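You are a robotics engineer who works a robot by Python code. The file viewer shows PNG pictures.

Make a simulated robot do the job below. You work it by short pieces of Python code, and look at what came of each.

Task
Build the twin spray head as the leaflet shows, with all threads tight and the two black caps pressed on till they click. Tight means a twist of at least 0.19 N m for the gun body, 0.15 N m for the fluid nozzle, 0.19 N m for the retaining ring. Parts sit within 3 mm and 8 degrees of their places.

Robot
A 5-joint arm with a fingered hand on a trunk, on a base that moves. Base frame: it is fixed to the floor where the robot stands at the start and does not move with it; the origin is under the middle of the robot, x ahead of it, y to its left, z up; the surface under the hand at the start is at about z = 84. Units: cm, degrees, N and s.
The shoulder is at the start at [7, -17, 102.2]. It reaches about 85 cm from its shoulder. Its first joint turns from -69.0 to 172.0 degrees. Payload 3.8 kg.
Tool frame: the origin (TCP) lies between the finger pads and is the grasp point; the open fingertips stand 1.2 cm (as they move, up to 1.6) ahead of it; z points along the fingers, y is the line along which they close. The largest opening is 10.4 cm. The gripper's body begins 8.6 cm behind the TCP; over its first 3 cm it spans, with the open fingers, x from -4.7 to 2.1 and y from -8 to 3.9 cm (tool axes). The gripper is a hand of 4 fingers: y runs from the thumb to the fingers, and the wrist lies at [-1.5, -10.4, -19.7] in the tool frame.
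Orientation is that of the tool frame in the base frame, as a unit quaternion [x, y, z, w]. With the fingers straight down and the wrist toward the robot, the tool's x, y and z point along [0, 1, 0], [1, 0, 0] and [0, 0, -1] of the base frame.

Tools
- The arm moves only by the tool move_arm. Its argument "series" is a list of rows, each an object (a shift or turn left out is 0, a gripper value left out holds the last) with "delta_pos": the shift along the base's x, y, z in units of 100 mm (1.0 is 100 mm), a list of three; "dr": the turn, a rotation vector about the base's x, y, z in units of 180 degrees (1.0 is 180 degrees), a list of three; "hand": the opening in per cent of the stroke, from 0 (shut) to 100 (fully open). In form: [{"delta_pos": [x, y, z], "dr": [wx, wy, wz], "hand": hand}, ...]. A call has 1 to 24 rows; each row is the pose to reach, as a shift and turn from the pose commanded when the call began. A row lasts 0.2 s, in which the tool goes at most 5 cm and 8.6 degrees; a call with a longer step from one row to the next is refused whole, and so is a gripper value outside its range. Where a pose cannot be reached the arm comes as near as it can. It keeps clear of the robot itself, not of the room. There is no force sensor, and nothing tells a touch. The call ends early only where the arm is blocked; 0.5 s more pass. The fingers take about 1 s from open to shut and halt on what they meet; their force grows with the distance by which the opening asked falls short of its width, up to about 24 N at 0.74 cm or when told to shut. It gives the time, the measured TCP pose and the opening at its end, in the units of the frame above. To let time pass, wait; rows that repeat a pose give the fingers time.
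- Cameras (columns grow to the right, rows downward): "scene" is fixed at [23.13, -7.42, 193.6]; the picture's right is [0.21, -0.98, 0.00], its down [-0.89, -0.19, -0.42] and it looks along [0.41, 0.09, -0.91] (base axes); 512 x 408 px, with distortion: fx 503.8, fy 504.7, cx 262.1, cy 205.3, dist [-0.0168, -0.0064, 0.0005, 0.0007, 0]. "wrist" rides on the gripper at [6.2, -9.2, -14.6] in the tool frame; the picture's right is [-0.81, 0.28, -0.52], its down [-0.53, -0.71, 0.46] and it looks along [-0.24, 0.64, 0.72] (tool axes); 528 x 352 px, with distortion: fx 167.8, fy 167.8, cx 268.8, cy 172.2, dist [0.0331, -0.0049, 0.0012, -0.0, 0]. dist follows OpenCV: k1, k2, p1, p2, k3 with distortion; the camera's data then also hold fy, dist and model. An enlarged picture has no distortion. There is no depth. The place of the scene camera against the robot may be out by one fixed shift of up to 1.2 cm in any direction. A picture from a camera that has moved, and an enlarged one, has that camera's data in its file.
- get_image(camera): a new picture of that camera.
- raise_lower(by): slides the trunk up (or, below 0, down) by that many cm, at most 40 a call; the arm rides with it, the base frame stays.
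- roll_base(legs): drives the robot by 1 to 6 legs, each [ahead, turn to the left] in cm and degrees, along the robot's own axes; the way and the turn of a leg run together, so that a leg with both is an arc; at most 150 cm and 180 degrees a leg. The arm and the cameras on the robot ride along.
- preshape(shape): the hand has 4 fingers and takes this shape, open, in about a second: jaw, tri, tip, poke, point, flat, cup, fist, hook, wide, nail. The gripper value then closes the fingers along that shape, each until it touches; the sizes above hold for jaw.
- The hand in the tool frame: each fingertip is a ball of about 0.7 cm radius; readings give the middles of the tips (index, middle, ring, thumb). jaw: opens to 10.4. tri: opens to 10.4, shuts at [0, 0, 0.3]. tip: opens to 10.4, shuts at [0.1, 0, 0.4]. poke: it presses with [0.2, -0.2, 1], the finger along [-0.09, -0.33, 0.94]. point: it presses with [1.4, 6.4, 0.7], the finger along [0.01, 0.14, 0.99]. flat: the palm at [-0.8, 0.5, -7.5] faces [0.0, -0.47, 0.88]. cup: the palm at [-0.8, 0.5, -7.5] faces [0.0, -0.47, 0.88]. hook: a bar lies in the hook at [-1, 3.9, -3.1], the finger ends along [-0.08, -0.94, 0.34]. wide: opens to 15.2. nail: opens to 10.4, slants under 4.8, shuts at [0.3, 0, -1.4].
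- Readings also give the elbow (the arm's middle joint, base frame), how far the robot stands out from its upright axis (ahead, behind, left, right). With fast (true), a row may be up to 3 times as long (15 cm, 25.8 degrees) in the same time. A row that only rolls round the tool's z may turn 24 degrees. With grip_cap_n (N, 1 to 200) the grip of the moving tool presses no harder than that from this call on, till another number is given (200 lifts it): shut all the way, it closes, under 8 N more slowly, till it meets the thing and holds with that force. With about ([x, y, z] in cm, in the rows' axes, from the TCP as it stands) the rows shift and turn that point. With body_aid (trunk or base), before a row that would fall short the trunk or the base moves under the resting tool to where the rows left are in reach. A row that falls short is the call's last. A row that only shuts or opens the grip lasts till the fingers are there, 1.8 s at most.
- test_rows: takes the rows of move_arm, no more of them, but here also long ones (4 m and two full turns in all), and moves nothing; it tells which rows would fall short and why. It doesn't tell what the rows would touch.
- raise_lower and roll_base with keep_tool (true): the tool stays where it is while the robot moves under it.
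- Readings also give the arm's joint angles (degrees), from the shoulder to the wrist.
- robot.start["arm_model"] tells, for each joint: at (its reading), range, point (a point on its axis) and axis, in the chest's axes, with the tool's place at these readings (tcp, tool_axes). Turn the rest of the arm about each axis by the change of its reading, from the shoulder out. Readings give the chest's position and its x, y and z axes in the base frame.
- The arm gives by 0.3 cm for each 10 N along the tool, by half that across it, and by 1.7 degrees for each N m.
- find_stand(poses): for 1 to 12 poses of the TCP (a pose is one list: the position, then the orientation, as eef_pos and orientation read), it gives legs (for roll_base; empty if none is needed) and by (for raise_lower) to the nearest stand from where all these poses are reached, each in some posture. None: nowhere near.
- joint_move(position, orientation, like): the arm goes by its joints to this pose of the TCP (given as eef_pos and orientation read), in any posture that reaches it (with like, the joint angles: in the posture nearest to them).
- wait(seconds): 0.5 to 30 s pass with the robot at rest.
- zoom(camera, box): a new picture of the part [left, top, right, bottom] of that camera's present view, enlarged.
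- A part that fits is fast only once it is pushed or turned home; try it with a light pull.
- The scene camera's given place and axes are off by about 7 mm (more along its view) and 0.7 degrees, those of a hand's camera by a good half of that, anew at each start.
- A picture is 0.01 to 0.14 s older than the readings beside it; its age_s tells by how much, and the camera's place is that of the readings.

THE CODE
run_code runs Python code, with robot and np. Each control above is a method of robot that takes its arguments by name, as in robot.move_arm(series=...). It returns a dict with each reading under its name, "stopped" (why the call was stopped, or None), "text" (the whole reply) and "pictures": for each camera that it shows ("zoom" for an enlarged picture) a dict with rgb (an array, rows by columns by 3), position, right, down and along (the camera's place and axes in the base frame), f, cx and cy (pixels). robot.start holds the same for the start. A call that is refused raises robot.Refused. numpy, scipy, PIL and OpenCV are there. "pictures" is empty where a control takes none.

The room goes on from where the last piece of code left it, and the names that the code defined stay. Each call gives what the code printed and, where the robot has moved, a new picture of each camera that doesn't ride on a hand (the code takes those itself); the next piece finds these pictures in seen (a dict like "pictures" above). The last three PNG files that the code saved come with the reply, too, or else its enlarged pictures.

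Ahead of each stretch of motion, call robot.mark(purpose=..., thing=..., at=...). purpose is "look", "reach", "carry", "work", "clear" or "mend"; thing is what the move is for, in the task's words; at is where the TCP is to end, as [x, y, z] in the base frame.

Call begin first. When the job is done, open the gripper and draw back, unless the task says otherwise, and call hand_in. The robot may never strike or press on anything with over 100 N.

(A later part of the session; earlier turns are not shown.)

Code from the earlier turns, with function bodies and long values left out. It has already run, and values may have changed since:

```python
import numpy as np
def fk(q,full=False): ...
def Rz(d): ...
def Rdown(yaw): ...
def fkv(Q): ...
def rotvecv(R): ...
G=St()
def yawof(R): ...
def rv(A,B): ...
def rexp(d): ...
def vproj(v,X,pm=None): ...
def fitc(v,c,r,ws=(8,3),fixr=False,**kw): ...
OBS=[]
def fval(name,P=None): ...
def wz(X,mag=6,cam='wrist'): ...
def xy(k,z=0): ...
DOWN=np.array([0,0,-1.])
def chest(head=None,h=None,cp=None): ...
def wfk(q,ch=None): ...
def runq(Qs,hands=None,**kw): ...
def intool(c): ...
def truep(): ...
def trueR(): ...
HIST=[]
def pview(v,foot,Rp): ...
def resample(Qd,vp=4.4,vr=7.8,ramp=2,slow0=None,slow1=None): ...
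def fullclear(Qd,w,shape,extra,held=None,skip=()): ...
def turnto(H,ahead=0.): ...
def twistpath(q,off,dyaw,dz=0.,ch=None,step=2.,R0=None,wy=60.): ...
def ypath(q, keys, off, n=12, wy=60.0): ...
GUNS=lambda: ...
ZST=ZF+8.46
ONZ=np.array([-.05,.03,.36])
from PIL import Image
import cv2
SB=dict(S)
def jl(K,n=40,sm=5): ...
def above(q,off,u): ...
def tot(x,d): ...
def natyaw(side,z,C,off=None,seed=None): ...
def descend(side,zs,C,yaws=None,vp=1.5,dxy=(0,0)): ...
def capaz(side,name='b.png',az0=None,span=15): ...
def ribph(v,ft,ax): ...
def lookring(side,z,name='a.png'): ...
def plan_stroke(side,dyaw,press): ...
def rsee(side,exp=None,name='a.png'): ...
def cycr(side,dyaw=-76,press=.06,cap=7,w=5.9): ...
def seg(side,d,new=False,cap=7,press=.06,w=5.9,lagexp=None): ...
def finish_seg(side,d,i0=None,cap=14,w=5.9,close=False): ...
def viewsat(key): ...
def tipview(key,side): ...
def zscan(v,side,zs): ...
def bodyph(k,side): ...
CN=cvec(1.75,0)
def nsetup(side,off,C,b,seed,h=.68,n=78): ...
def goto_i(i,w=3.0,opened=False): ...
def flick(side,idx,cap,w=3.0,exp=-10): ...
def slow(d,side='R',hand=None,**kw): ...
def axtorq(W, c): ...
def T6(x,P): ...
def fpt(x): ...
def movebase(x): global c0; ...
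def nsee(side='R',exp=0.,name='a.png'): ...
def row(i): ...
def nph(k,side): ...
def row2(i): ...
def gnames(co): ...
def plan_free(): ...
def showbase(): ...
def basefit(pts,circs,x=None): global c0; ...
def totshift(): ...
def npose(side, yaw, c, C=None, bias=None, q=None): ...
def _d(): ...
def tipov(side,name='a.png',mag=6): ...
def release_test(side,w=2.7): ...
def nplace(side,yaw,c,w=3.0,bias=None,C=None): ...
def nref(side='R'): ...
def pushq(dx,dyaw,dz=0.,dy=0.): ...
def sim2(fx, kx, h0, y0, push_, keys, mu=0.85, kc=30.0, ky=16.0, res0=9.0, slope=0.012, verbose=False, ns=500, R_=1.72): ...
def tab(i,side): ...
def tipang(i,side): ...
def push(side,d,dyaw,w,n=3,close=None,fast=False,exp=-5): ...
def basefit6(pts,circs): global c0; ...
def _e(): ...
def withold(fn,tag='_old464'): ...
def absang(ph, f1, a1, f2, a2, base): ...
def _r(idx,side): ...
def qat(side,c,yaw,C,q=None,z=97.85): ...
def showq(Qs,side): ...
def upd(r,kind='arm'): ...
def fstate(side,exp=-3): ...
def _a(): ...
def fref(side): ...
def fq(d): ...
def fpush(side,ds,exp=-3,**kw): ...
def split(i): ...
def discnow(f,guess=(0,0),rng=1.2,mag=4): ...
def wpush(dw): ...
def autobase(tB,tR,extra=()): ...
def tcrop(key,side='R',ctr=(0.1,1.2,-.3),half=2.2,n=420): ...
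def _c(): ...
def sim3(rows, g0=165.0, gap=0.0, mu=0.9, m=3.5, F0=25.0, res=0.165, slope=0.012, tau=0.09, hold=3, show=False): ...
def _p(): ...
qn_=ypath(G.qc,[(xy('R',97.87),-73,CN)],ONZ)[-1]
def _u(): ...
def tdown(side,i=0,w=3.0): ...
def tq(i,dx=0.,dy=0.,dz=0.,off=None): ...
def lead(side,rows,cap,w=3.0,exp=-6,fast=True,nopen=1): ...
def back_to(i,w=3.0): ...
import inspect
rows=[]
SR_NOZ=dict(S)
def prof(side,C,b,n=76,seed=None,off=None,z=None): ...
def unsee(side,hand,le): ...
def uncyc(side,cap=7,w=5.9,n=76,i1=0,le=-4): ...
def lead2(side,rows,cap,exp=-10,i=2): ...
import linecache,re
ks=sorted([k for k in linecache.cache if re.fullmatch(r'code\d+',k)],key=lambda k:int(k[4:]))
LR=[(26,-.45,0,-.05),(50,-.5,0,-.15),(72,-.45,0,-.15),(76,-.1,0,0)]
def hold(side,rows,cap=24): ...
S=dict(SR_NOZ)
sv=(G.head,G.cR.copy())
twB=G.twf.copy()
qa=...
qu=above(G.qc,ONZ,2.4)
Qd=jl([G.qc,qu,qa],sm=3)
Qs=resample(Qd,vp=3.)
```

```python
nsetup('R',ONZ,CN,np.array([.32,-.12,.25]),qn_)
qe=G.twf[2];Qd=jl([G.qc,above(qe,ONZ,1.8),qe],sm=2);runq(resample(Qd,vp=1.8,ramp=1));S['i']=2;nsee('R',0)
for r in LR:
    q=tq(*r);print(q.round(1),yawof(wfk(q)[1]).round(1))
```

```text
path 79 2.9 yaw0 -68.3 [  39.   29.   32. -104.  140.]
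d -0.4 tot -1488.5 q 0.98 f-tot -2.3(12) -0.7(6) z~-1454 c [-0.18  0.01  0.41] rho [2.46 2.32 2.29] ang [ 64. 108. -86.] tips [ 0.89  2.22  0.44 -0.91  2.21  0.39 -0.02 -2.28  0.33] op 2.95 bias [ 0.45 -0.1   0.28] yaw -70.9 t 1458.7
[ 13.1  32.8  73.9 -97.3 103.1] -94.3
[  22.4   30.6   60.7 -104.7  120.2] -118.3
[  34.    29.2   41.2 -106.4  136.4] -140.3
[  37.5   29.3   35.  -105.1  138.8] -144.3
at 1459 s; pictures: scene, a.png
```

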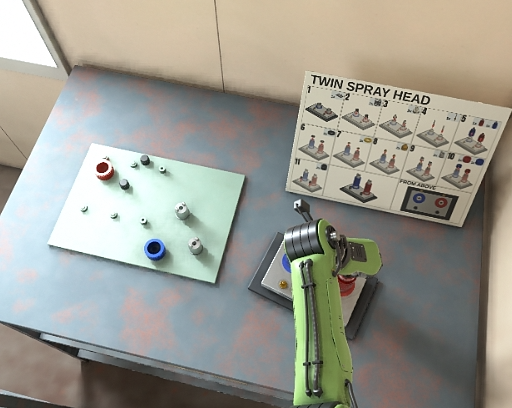

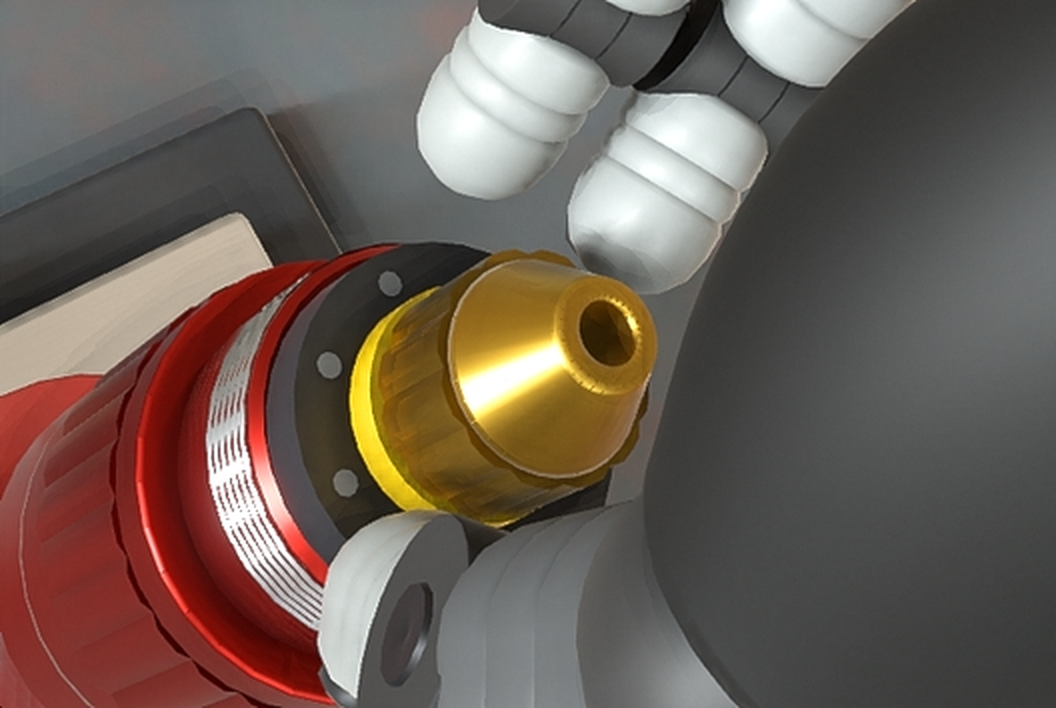

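```python
robot.mark(purpose='work',thing='fluid nozzle (red side; tighten)',at=[float(x) for x in xy('R',98.2)])
lead2('R',LR,24,exp=-10)
```

```text
True dt 2.2 [ 1.8  0.2 -1.2  0.3  0.5]
NO DISC
check first
at 1461 s; pictures: scene, a.png, b.png
```

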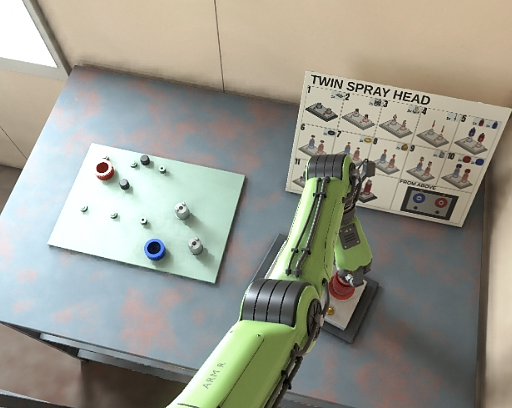

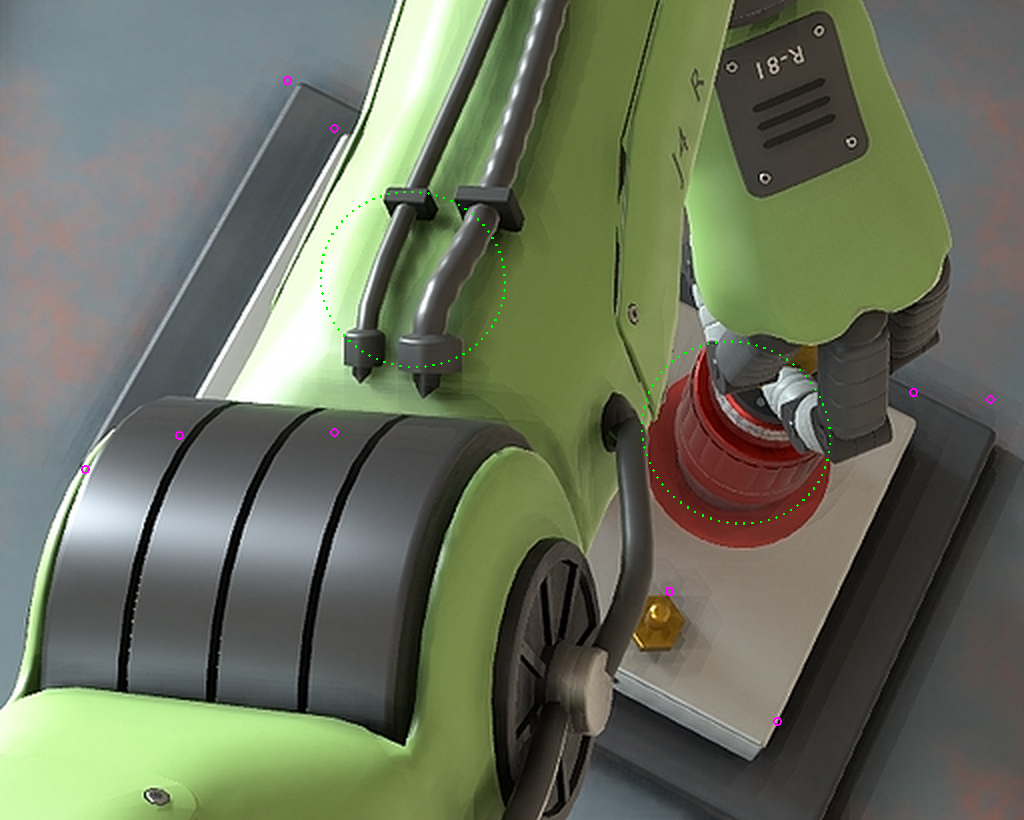

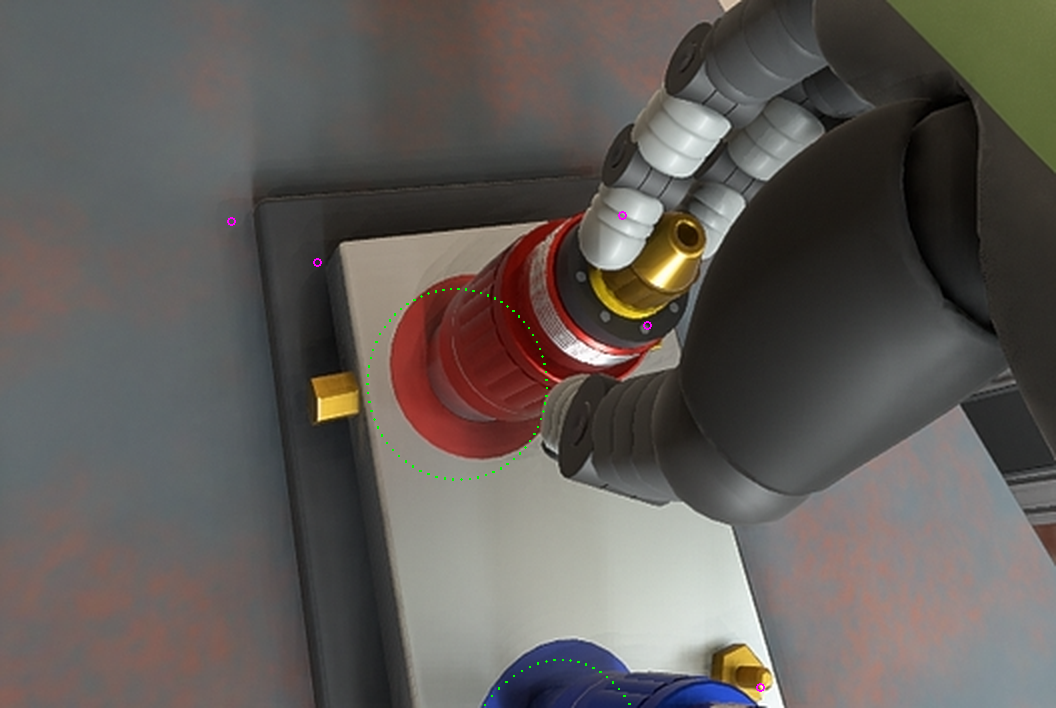

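```python
for f in ['c1','c2','c3','c4','k1','k3','k4']: print(f,((vproj(G.vs_,fval(f)[0][None])[0]+.5)*2).round(),((vproj(G.vw_,fval(f)[0][None])[0]+.5)*2).round())
print(G.st['fingertips'],G.st['opening'],truep()-G.cmd[0],G.p-G.cmd[0])
tR,vR=discnow('discR',(-.8,0));tB,vB=discnow('discB',(-.4,-.3))
c,r=fval('discR');t=fitc(G.vs_,c+[-.8,0,0],r,ws=(8,2));print('scene',(t['c']-c).round(2),t['n'],t['rms'],t['r']-r)
```

```text
c1 [180. 436.] [814. 818.]
c2 [777. 721.] [623. 216.]
c3 [913. 393.] [317. 263.]
c4 [334. 129.] [ 476. 1083.]
k1 [ 86. 469.] [830. 865.]
k3 [991. 400.] [232. 222.]
k4 [288.  80.] [ 395. 1227.]
[[0.86, 0.87, -0.04], [-1.11, 2.55, 0.49], [-2.46, -0.7, -5.53], [0.0, -2.66, 0.33]] 2.59 [1.248 0.303 0.664] [1.335 0.135 0.589]
discR [-0.82 -0.18] 69 0.33 -0.002
discB [-0.51 -0.26] 65 0.24 0.002
scene [-0.74 -0.1   0.  ] 59 0.30609624827679915 -0.009043471287061067
at 1461 s; pictures: 3363_zoom.png, 3364_zoom.png
```

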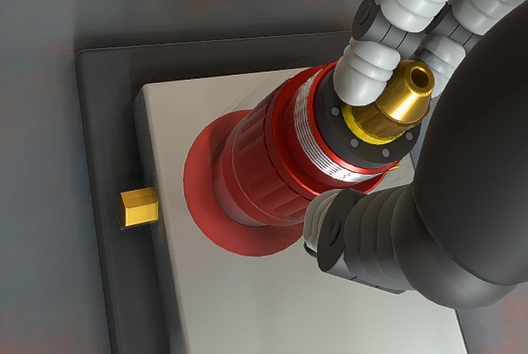

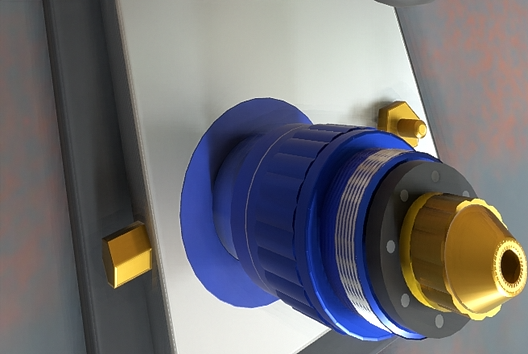

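```python
d0=xy('R')-xy('B');d1=tR['c']-tB['c'];a=np.degrees(np.arctan2(d1[1],d1[0])-np.arctan2(d0[1],d0[0]));m=((tR['c']+tB['c'])/2-(xy('R')+xy('B'))/2)[:2];print(a,m)
Pn=xy('R',97.85)+[-.82,-.18,0];c=intool(Pn);T=np.array(G.st['fingertips'])[[0,1,3]];print('c',c,'rho',np.linalg.norm(T[:,:2]-c[:2],axis=1),'ang',np.degrees(np.arctan2(T[:,1]-c[1],T[:,0]-c[0])))
print('defl in tool',trueR().T@(truep()-G.cmd[0]-[.3,-.1,.25]),yawof(trueR()))
Image.fromarray(np.asarray(wz(Pn,6)['rgb']).astype('uint8')).resize((1056,708),Image.LANCZOS).save('a.png')
```

```text
-1.6678515773636098 [-0.669 -0.22 ]
c [-0.422  1.875  0.728] rho [1.629 0.964 4.554] ang [-38.08  135.522 -84.678]
defl in tool [ 0.215 -1.022 -0.378] -145.1058576351773
at 1461 s; pictures: a.png
```

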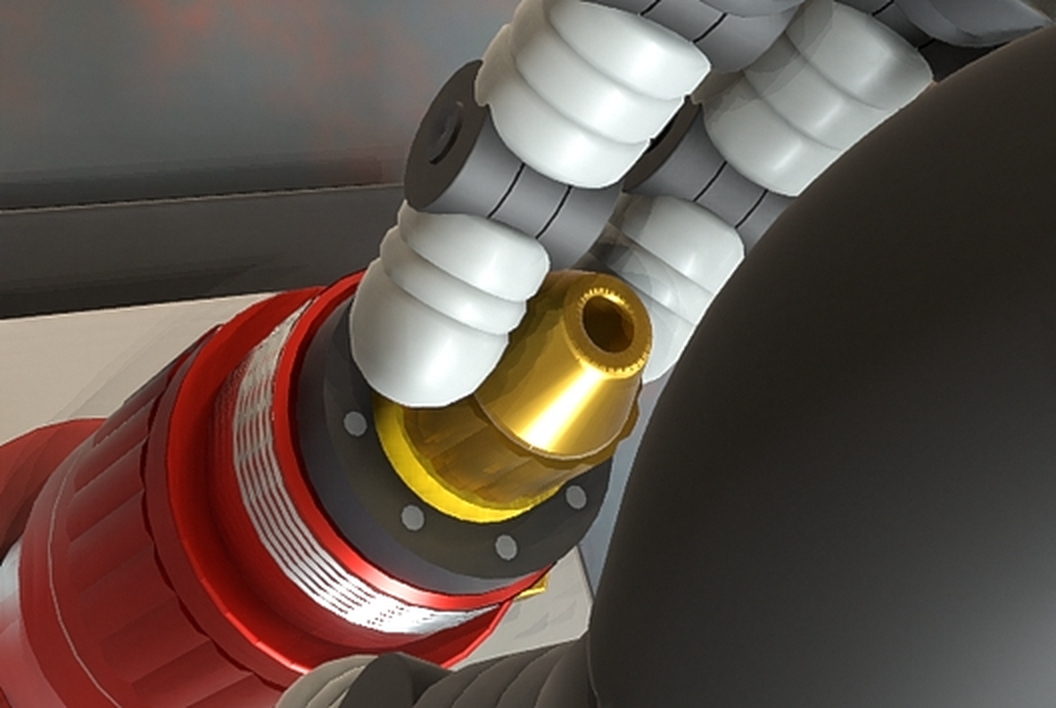

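```python
robot.mark(purpose='mend',thing='fluid nozzle (red side; free the caught finger)',at=[float(x) for x in xy('R',101.5)+[-.8,-.2,0]])
p,R=wfk(G.qc);y=yawof(R);C_=R.T@DOWN;P0=p+R@ONZ+G.bias;u=Rdown(y)@np.array([0,-1.,0])
Qd=ypath(G.qc,[(P0+u*.8+[0,0,.8],y,C_),(P0+u*.8+[0,0,2.0],y+2,C_),(P0+u*.5+[0,0,3.4],y+8,C_)],ONZ);Qs=resample(Qd,vp=1.1,ramp=1);print(len(Qs),Qs[-1].round())
runq(Qs);print(G.st['fingertips'],G.p-G.cmd[0])
tR,vR=discnow('discR',(-.8,-.2));tB,vB=discnow('discB',(-.5,-.25));showbase()
```

```text
6 [  32.   31.   52. -113.  132.]
[[0.79, 2.26, 0.37], [-0.88, 2.18, 0.35], [-2.46, -0.7, -5.53], [-0.06, -2.31, 0.25]] [ 0.475 -0.124  0.244]
discR [-0.48 -0.44] 66 0.25 0.01
discB [-0.35 -0.42] 68 0.3 0.009
at 1463 s; pictures: scene, a.png, b.png
```

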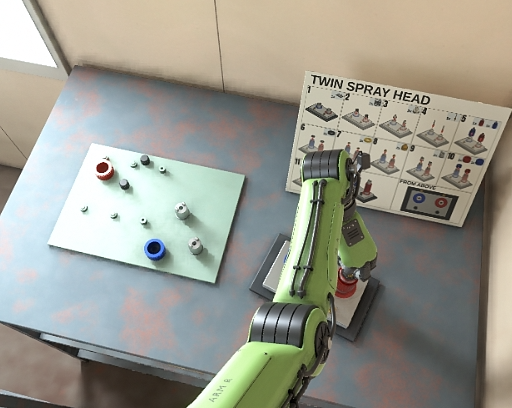

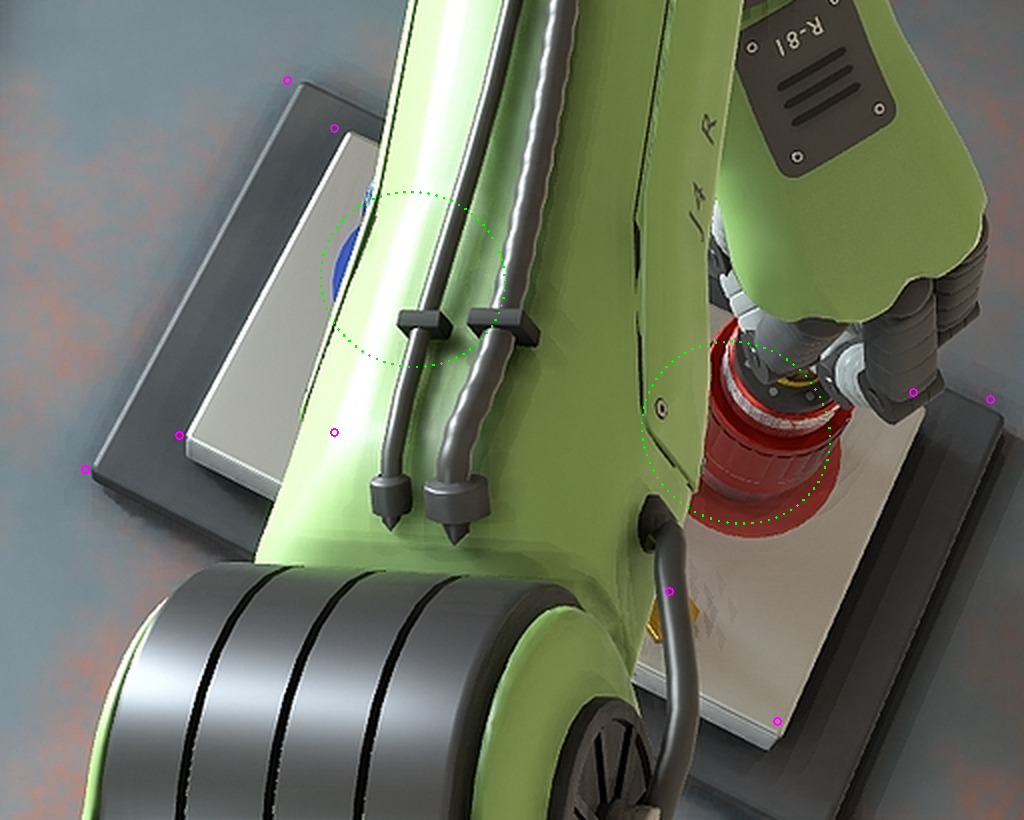

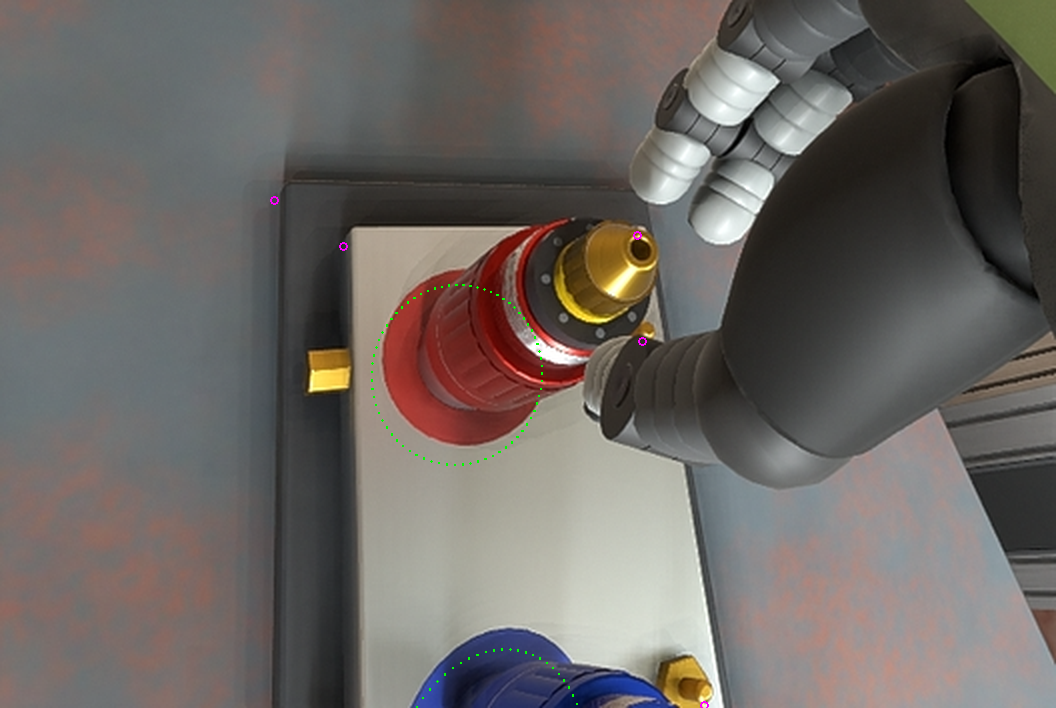

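```python
autobase(tB,tR,extra=[(G.vs_,'discR')]);print(G.brot)
sv=(S['tot'],S['ph']);nsee('R',-10)
def strip(v,side,h=0.):
    x,r=zfit3(side,v,ZST-.99);base=xy(side,0.);R_=rexp([x[3],x[4],0]);o_=base+[0,0,96.5]+x[:3]-R_@[0,0,96.5]
    v2=pview(v,o_,R_);zf=ZST+x[5];rr=np.linspace(.85,1.2,70);a=np.radians(np.arange(0,360,1/3))
    X=np.stack([rr[:,None]*np.cos(a)[None],rr[:,None]*np.sin(a)[None],zf+h+0*rr[:,None]*a[None]],-1)
    U=vproj(v2,X.reshape(-1,3)).reshape(len(rr),len(a),2).astype(np.float32)
    return cv2.remap(np.asarray(v['rgb']).astype(np.float32),U[...,0],U[...,1],cv2.INTER_CUBIC)
v=[o['v'] for o in OBS if o['f']=='discR'][-1]
im=np.clip(np.concatenate([np.roll(rows[-2],270,1),np.zeros((4,1080,3)),np.roll(strip(v,'R'),270,1)]),0,255).astype('uint8')
for k in range(0,360,30): im[:,k*3]=[255,255,255]
Image.fromarray(im[:,:720]).resize((1440,int(im.shape[0]*2))).save('b.png')
```

```text
[-0.41 -0.43 -0.67] []
[-0.39 -0.42 -0.58] []
total [ 0.34 -0.71] -5.0 [60.381 -6.736  0.   ] [ 57.395 -17.325   0.   ] -105.2307264594444
-1.3297236352076713
d -12.2 tot -1500.8 q 1.0 f-tot -3.8(18) -2.2(19) z~-1448 c [-0.06  1.49  3.82] rho [1.15 1.08 3.8 ] ang [ 42. 140. -90.] tips [ 0.79  2.26  0.37 -0.88  2.18  0.35 -0.06 -2.31  0.25] op 2.88 bias [ 0.37 -0.1   0.33] yaw -137.3 t 1463.1
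at 1463 s; pictures: a.png, b.png
```

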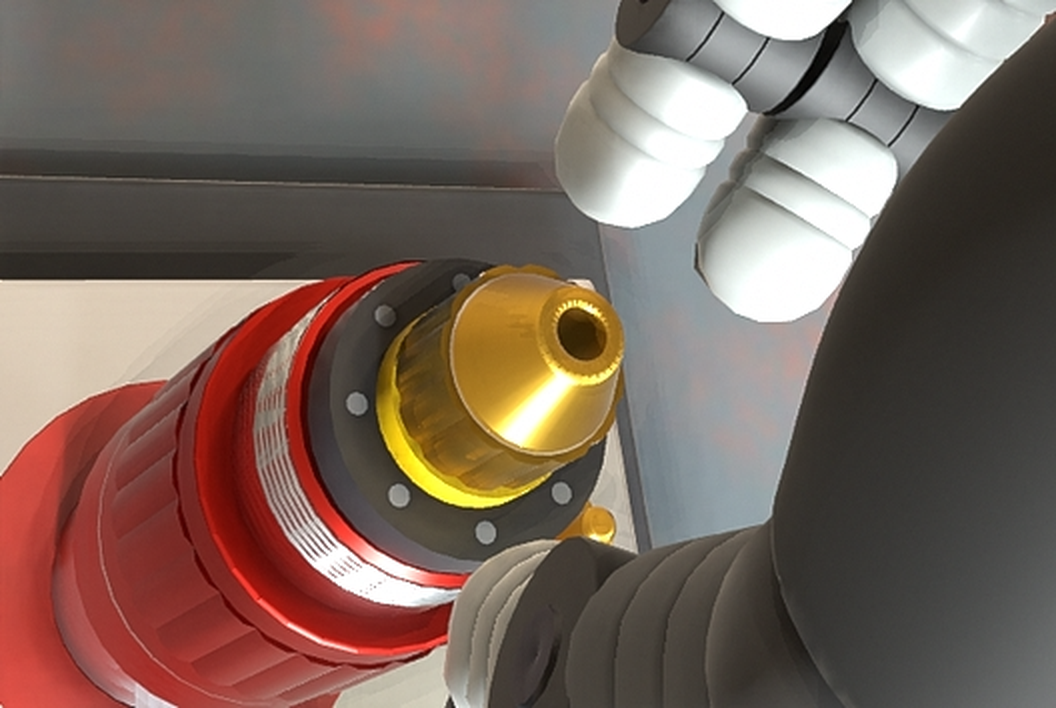

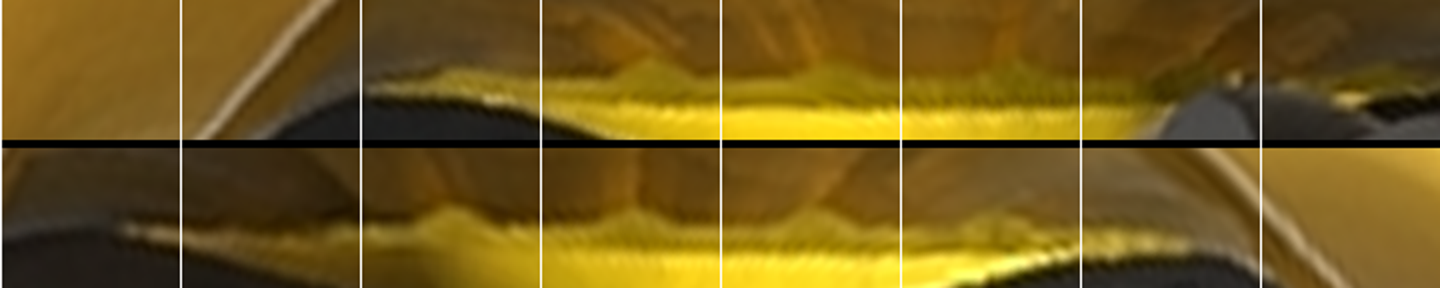

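```python
S['tot']=-1491.3;S['ph']=sv[1]-2.8
print([(round(float(a)),round(float(b),3)) for a,b in SB['zs']][-6:])
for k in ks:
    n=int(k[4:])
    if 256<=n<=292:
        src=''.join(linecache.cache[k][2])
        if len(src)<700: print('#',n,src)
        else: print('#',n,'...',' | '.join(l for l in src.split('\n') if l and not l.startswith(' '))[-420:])
```

```text
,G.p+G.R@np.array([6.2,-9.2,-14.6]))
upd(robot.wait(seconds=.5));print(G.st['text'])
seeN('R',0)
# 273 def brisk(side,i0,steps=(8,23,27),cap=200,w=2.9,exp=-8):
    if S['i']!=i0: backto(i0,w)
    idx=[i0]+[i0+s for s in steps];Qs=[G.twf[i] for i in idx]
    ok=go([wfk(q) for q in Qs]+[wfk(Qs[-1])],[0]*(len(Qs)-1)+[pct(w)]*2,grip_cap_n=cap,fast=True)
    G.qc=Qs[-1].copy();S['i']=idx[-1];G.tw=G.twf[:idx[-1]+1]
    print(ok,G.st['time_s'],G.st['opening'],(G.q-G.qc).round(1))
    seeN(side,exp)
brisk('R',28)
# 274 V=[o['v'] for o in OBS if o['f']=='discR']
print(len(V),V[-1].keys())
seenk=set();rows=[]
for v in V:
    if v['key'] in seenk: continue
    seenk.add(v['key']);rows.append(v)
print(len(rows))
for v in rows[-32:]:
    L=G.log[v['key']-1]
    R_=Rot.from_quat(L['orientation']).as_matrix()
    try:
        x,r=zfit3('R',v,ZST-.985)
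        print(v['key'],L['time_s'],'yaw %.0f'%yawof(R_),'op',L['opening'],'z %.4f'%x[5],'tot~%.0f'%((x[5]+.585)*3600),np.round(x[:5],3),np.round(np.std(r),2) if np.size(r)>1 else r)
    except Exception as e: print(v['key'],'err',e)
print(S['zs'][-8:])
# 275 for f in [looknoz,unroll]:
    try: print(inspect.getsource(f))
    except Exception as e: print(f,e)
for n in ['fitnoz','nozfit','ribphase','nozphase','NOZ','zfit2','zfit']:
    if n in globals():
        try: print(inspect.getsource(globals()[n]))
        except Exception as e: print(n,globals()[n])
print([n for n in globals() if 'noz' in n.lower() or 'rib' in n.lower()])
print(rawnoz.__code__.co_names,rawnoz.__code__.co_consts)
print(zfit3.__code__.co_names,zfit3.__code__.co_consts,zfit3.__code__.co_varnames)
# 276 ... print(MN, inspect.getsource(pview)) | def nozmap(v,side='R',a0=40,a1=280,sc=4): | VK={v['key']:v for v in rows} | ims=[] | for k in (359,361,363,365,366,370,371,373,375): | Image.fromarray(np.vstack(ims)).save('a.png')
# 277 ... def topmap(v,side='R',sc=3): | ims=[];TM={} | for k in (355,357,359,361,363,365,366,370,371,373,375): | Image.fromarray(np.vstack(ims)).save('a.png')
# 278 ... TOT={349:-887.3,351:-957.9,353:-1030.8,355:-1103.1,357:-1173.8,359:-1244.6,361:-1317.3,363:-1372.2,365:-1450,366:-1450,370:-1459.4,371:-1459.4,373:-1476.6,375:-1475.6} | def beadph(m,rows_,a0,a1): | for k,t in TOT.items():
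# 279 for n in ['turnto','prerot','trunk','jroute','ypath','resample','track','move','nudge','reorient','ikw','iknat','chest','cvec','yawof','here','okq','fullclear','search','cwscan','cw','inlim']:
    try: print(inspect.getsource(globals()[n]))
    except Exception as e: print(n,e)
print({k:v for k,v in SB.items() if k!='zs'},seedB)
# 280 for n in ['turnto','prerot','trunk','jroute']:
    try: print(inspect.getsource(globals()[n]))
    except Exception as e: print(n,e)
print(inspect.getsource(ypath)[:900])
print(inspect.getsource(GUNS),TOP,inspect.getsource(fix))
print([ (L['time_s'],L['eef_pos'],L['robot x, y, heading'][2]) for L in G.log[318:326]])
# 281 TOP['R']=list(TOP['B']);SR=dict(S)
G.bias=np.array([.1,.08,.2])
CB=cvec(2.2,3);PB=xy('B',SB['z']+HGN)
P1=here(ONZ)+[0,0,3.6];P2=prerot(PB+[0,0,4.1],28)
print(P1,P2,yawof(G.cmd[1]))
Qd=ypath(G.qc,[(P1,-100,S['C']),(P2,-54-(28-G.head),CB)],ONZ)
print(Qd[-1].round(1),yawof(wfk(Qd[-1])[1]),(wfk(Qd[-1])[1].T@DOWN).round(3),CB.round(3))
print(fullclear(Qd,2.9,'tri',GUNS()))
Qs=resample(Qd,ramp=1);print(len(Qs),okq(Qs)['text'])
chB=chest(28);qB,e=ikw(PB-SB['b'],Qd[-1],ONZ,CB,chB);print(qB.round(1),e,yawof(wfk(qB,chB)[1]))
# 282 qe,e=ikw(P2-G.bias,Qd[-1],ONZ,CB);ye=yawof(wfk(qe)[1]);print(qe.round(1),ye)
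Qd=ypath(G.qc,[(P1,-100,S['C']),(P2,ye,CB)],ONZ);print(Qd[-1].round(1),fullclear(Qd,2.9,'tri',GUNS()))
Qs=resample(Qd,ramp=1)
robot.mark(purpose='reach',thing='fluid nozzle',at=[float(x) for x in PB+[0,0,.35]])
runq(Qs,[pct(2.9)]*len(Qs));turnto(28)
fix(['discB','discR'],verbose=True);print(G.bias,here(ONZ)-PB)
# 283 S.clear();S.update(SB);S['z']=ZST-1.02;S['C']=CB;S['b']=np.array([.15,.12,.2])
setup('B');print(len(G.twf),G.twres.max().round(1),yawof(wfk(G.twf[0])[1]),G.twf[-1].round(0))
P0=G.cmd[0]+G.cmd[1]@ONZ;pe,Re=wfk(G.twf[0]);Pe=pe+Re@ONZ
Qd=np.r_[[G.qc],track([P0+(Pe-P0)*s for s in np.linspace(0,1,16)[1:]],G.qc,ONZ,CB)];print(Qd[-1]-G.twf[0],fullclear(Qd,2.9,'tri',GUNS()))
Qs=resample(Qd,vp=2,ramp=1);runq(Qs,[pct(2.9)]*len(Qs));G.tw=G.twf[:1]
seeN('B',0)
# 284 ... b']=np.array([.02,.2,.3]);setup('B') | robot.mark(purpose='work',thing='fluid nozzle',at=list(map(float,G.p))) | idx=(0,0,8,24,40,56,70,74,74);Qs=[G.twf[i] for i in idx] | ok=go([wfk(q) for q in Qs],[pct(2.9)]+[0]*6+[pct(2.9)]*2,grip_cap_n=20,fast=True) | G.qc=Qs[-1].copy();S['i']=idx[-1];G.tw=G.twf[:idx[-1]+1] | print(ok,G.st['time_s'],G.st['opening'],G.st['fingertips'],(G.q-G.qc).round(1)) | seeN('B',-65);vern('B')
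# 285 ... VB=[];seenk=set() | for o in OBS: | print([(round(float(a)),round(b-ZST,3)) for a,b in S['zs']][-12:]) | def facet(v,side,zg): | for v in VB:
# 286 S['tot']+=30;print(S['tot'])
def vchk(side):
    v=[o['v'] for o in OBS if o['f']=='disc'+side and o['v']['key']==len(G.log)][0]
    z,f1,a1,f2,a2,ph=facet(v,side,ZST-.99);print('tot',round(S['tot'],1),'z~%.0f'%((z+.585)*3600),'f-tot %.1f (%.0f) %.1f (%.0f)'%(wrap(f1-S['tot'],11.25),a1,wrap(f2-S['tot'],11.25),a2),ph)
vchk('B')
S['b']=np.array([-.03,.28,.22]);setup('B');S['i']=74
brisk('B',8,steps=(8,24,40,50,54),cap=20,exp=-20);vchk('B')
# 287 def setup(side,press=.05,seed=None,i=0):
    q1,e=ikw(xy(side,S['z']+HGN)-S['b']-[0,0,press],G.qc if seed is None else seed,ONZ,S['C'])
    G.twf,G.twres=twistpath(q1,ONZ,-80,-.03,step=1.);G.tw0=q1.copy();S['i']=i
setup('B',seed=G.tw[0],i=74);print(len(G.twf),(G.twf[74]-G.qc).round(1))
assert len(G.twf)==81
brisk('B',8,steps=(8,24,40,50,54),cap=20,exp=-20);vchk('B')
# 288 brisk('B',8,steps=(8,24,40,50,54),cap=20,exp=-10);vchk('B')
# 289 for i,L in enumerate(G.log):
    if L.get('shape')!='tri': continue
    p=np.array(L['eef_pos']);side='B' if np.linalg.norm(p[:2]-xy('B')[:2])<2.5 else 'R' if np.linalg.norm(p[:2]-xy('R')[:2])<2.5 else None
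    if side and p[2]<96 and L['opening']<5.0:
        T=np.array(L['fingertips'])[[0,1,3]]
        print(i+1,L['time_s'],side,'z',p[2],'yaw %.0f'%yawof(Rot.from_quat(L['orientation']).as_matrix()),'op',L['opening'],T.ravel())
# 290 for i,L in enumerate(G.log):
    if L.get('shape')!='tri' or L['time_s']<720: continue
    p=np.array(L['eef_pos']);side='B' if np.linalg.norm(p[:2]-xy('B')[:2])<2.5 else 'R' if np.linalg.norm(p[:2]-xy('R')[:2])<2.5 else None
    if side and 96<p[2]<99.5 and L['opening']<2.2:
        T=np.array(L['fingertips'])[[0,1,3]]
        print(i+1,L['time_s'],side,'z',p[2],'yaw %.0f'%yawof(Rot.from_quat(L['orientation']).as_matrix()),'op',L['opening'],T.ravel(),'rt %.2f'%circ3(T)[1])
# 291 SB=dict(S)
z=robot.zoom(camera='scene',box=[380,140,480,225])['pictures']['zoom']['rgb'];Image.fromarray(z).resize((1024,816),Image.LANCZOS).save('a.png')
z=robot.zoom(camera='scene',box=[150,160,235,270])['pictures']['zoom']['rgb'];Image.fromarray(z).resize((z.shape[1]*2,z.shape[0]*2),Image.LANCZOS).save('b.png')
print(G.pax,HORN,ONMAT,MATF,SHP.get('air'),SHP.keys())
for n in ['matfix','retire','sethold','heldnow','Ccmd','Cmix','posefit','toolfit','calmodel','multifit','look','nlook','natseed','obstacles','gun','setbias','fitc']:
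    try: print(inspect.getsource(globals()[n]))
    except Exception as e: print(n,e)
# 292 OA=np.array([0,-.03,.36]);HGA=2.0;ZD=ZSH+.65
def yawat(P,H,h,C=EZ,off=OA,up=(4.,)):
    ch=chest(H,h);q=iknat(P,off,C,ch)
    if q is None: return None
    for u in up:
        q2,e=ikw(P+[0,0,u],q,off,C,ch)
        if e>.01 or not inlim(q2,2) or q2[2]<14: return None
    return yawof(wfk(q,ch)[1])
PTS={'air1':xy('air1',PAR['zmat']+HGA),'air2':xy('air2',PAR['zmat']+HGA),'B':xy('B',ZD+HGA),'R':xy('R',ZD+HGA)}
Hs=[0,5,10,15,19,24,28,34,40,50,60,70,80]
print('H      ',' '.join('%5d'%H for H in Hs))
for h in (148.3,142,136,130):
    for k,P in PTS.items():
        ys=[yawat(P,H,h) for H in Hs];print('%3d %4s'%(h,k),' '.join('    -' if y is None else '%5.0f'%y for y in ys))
at 1463 s; pictures: none, as the robot has not moved
```

```python
def simlag(Q0,Qs,ch,P0,tau=.09):
    # aims at 10 Hz along the rows, followed by two first-order lags
    K=[Q0]+list(Qs);aims=[]
    for a,b in zip(K[:-1],K[1:]):
        (pa,Ra),(pb,Rb)=fk(a),fk(b);Rm=rexp(rv(Rb,Ra)/2)@Ra;pm=(pa+pb)/2;Q=((a+b)/2)[None];wt=np.array([50,50,50,20,20,20])
        for k in range(6):
            p_,R_,J,_=fkv(Q);e=np.r_[pm-p_[0],rotvecv((Rm@R_[0].T)[None])[0]]*wt;Jw=J[0]*wt[:,None];Q=Q+np.degrees(np.linalg.solve(Jw.T@Jw+1e-2*np.eye(5),Jw.T@e))
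        aims+=[Q[0],b]
    aims=np.array([Q0]+aims+[K[-1]]*5);t=np.arange(0,len(aims)*.1-.1,.005);A=np.stack([np.interp(t,np.arange(len(aims))*.1,aims[:,j]) for j in range(5)],1)
    x1=Q0.copy();x2=Q0.copy();out=[]
    for n_,a in enumerate(A):
        x1+=(a-x1)*.005/tau;x2+=(x1-x2)*.005/tau
        if n_%20==0:
            p,R=wfk(x2,ch);out.append(np.r_[t[n_],yawof(R),R.T@(p+R@ONZ-P0)])
    return np.array(out)
sv=(G.head,G.cR.copy(),G.twf.copy())
for nm,tw,H in (('B',twB,27.92),('R',sv[2],19.34)):
    G.twf=tw;G.head=H;G.cR=Rz(H)
    try:
        p,R=wfk(tw[2]);o=simlag(tw[2],[tq(*r) for r in LR],chest(),p+R@ONZ);print(nm);print(o[1:12].round(2))
    finally: G.head,G.cR,G.twf=sv[0],sv[1],sv[2]
```

```text
B
[[   0.1   -61.71   -0.03    0.      0.01]
 [   0.2   -68.     -0.13    0.02    0.06]
 [   0.3   -77.46   -0.24    0.07    0.12]
 [   0.4   -88.47   -0.28    0.12    0.2 ]
 [   0.5   -99.99   -0.26    0.14    0.27]
 [   0.6  -111.38   -0.19    0.12    0.32]
 [   0.7  -121.2    -0.17    0.07    0.31]
 [   0.8  -127.43   -0.16    0.03    0.21]
 [   0.9  -131.01   -0.13    0.01    0.11]
 [   1.   -132.72   -0.11    0.      0.05]
 [   1.1  -133.44   -0.11    0.      0.02]]
R
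[[   0.1   -72.01   -0.03    0.      0.01]
 [   0.2   -78.3    -0.13    0.03    0.06]
 [   0.3   -87.76   -0.23    0.09    0.12]
 [   0.4   -98.77   -0.26    0.15    0.2 ]
 [   0.5  -110.29   -0.22    0.17    0.27]
 [   0.6  -121.69   -0.12    0.14    0.33]
 [   0.7  -131.53   -0.08    0.07    0.32]
 [   0.8  -137.77   -0.1     0.02    0.21]
 [   0.9  -141.37   -0.09    0.      0.11]
 [   1.   -143.08   -0.1    -0.      0.05]
 [   1.1  -143.81   -0.1    -0.      0.02]]
at 1463 s; pictures: none, as the robot has not moved
```

```python
robot.mark(purpose='reach',thing='fluid nozzle (red side)',at=[float(x) for x in xy('R',98.2)])
nsetup('R',ONZ,CN,np.array([.37,-.14,.25]),qn_)
qe=G.twf[2];qm=above(G.twf[34],ONZ,3.2);Qd=jl([G.qc,qm,above(G.twf[6],ONZ,2.6),above(qe,ONZ,1.5),qe],sm=1.5);Qs=resample(Qd,vp=1.8,ramp=1)
print(len(Qs),fullclear(Qd,3.0,'tri',GUNS()),[intool(xy('R',0)).round(1) for q in []])
for q in Qs: p,R=wfk(q);print((p+R@ONZ+[.4,-.1,.28]-xy('R',0)).round(2),round(yawof(R)),end=' ')
runq(Qs);S['i']=2;nsee('R',0)
```

```text
path 79 2.2 yaw0 -72.6 [  42.   30.   25. -103.  143.]
11 {'gunR': (0.12, 0.97)} []
[  1.     0.61 101.16] -133 [  0.86   0.23 101.01] -125 [  0.61   0.03 100.97] -118 [  0.26  -0.02 101.02] -110 [  0.1   -0.08 100.92] -103 [  0.13  -0.16 100.72] -95 [  0.12  -0.14 100.57] -88 [  0.06  -0.02 100.39] -80 [ 0.04  0.04 99.03] -75 [ 0.03  0.04 98.17] -75 [ 0.03  0.04 97.9 ] -75 d -0.2 tot -1491.5 q 0.99 f-tot -2.1(9) -0.6(3) z~-1450 c [-0.02  0.08  0.33] rho [2.32 2.27 2.39] ang [ 70. 112. -91.] tips [ 0.79  2.26  0.37 -0.88  2.18  0.35 -0.06 -2.31  0.25] op 2.93 bias [ 0.34 -0.09  0.21] yaw -75.2 t 1465.7
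at 1466 s; pictures: scene, a.png
```

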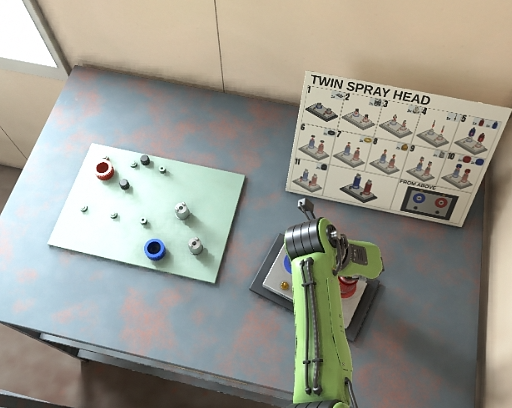

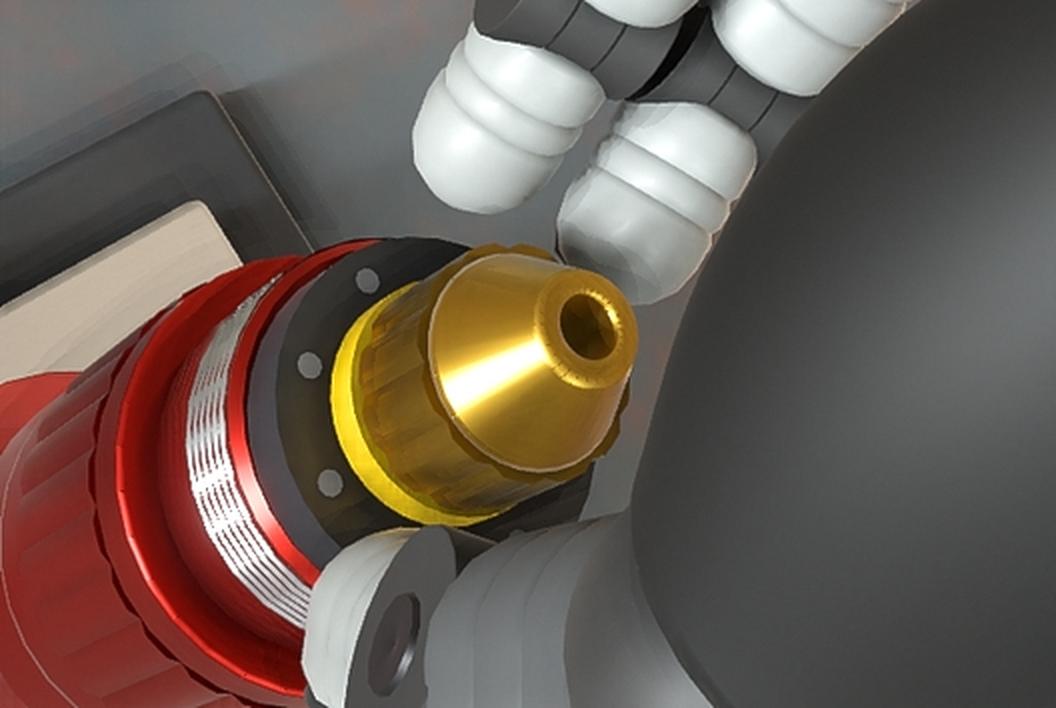

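```python
Qb,_=twistpath(G.twf[0],ONZ,5,0.,step=1.);G.twf=np.r_[Qb[:0:-1],G.twf];S['i']=7;print(len(G.twf),G.twf[2].round(),G.twf[76].round())
LR2=[(26,-.47,0,.03),(50,-.62,0,-.05),(72,-.6,0,-.05),(76,-.2,0,.08)]
p,R=wfk(G.twf[2]);print(simlag(G.twf[2],[tq(*r) for r in LR2],chest(),p+R@ONZ)[1:12].round(2))
robot.mark(purpose='work',thing='fluid nozzle (red side; tighten)',at=[float(x) for x in xy('R',98.2)])
q=tq(2,0,0,.08);runq([q]);S['i']=2
lead2('R',LR2,24,exp=-10)
```

```text
84 [  4.  36.  83. -86.  87.] [  36.   30.   37. -106.  138.]
[[   0.1   -71.37   -0.03    0.      0.01]
 [   0.2   -77.66   -0.14    0.03    0.03]
 [   0.3   -87.12   -0.26    0.08    0.07]
 [   0.4   -98.13   -0.31    0.13    0.13]
 [   0.5  -109.65   -0.31    0.15    0.18]
 [   0.6  -121.04   -0.25    0.14    0.23]
 [   0.7  -130.88   -0.23    0.07    0.22]
 [   0.8  -137.11   -0.23    0.03    0.12]
 [   0.9  -140.7    -0.21    0.01    0.02]
 [   1.   -142.42   -0.2     0.     -0.03]
 [   1.1  -143.15   -0.2     0.     -0.06]]
True dt 3.2 [ 1.1  0.2 -1.5  0.4  0.1]
d -5.0 tot -1496.5 q 0.64 f-tot -0.5(25) 0.7(8) z~-1476 c [ 0.24 -0.12  0.47] rho [2.44 2.64 2.29] ang [ 77. 115. -94.] tips [ 0.79  2.26  0.37 -0.87  2.27  0.39  0.07 -2.41  0.34] op 2.98 bias [ 0.23 -0.12  0.26] yaw -144.3 t 1470.2
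d -4.1 tot -1495.6 q 1.0 f-tot -2.1(8) -1.3(5) z~-1444 c [-0.06 -0.01  0.42] rho [2.43 2.42 2.4 ] ang [ 69. 109. -87.] tips [ 0.79  2.26  0.37 -0.87  2.27  0.39  0.07 -2.41  0.34] op 3.01 bias [ 0.42 -0.13  0.3 ] yaw -70.1 t 1472.9
at 1473 s; pictures: scene, a.png
```

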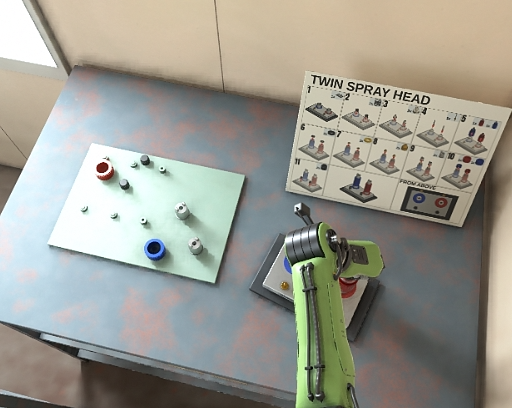

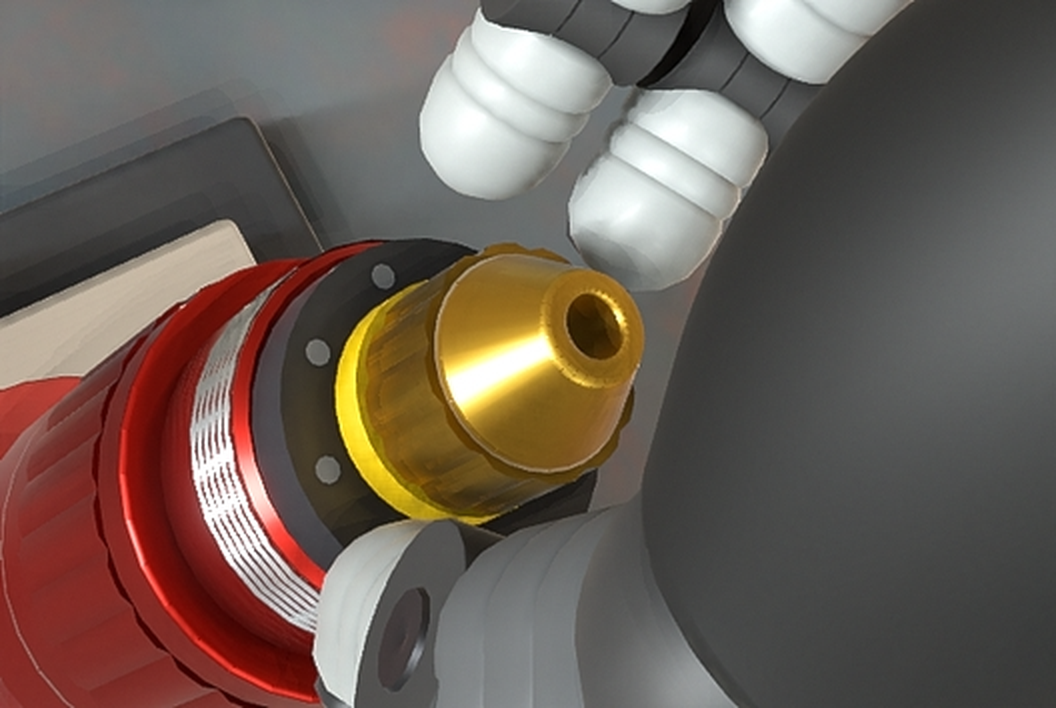

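```python
LR3=[(26,-.4,0,-.03),(50,-.56,0,-.12),(72,-.56,0,-.12),(76,-.15,0,.03)]
lead2('R',LR3,24,exp=-10)
```

```text
True dt 2.5 [ 1.3  0.1 -1.5  0.2  0.3]
d -8.5 tot -1504.1 q 0.87 f-tot -2.5(15) 0.1(15) z~-1478 c [ 0.42 -0.04  0.52] rho [2.23 2.14 1.45] ang [  74.  132. -136.] tips [ 1.03  2.1   0.47 -1.    1.56  0.2  -0.62 -1.05  0.06] op 2.25 bias [0.15 0.15 0.37] yaw -144.4 t 1475.4
d -8.7 tot -1504.3 q 1.0 f-tot -2.7(7) -1.7(5) z~-1429 c [0.07 0.1  0.4 ] rho [2.36 2.3  2.38] ang [ 70. 114. -91.] tips [ 0.86  2.32  0.39 -0.87  2.2   0.4   0.03 -2.28  0.37] op 2.95 bias [ 0.36 -0.03  0.28] yaw -70.2 t 1478.2
at 1478 s; pictures: scene, a.png
```

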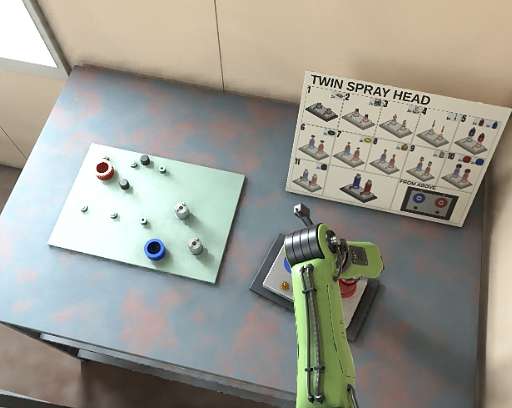

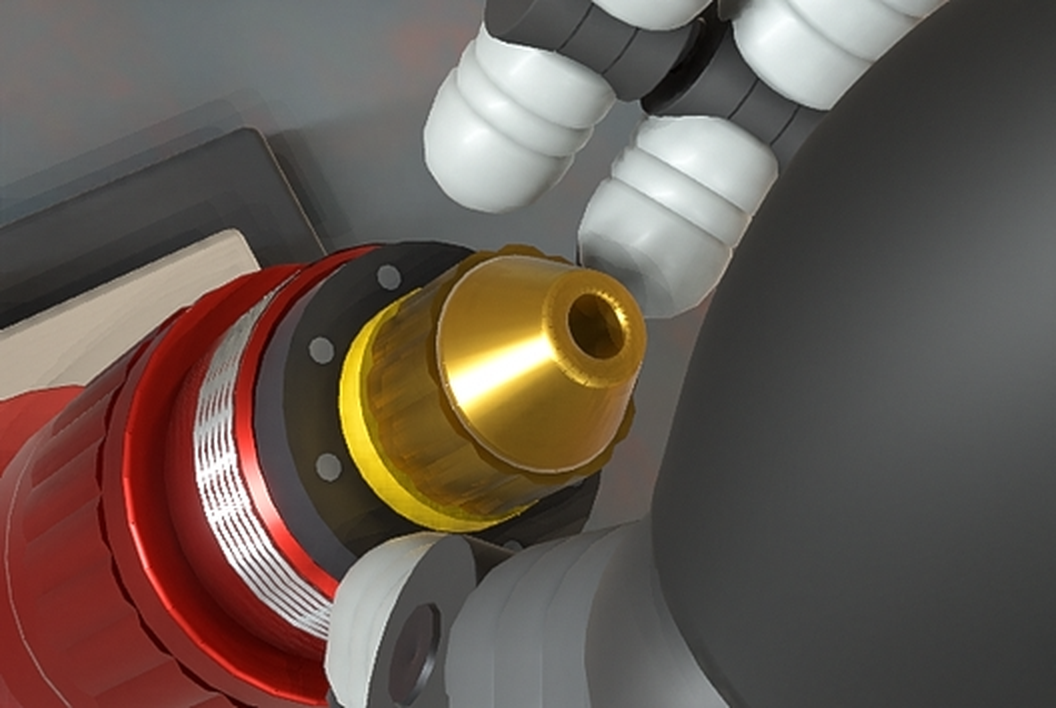

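```python
LR4=[(26,-.28,0,-.03),(50,-.44,0,-.12),(72,-.44,0,-.12),(76,-.05,0,.03)]
lead2('R',LR4,24,exp=-10)
```

```text
True dt 2.6 [ 1.2  0.1 -1.5  0.4  0. ]
NO DISC
check first
at 1481 s; pictures: scene, a.png, b.png
```

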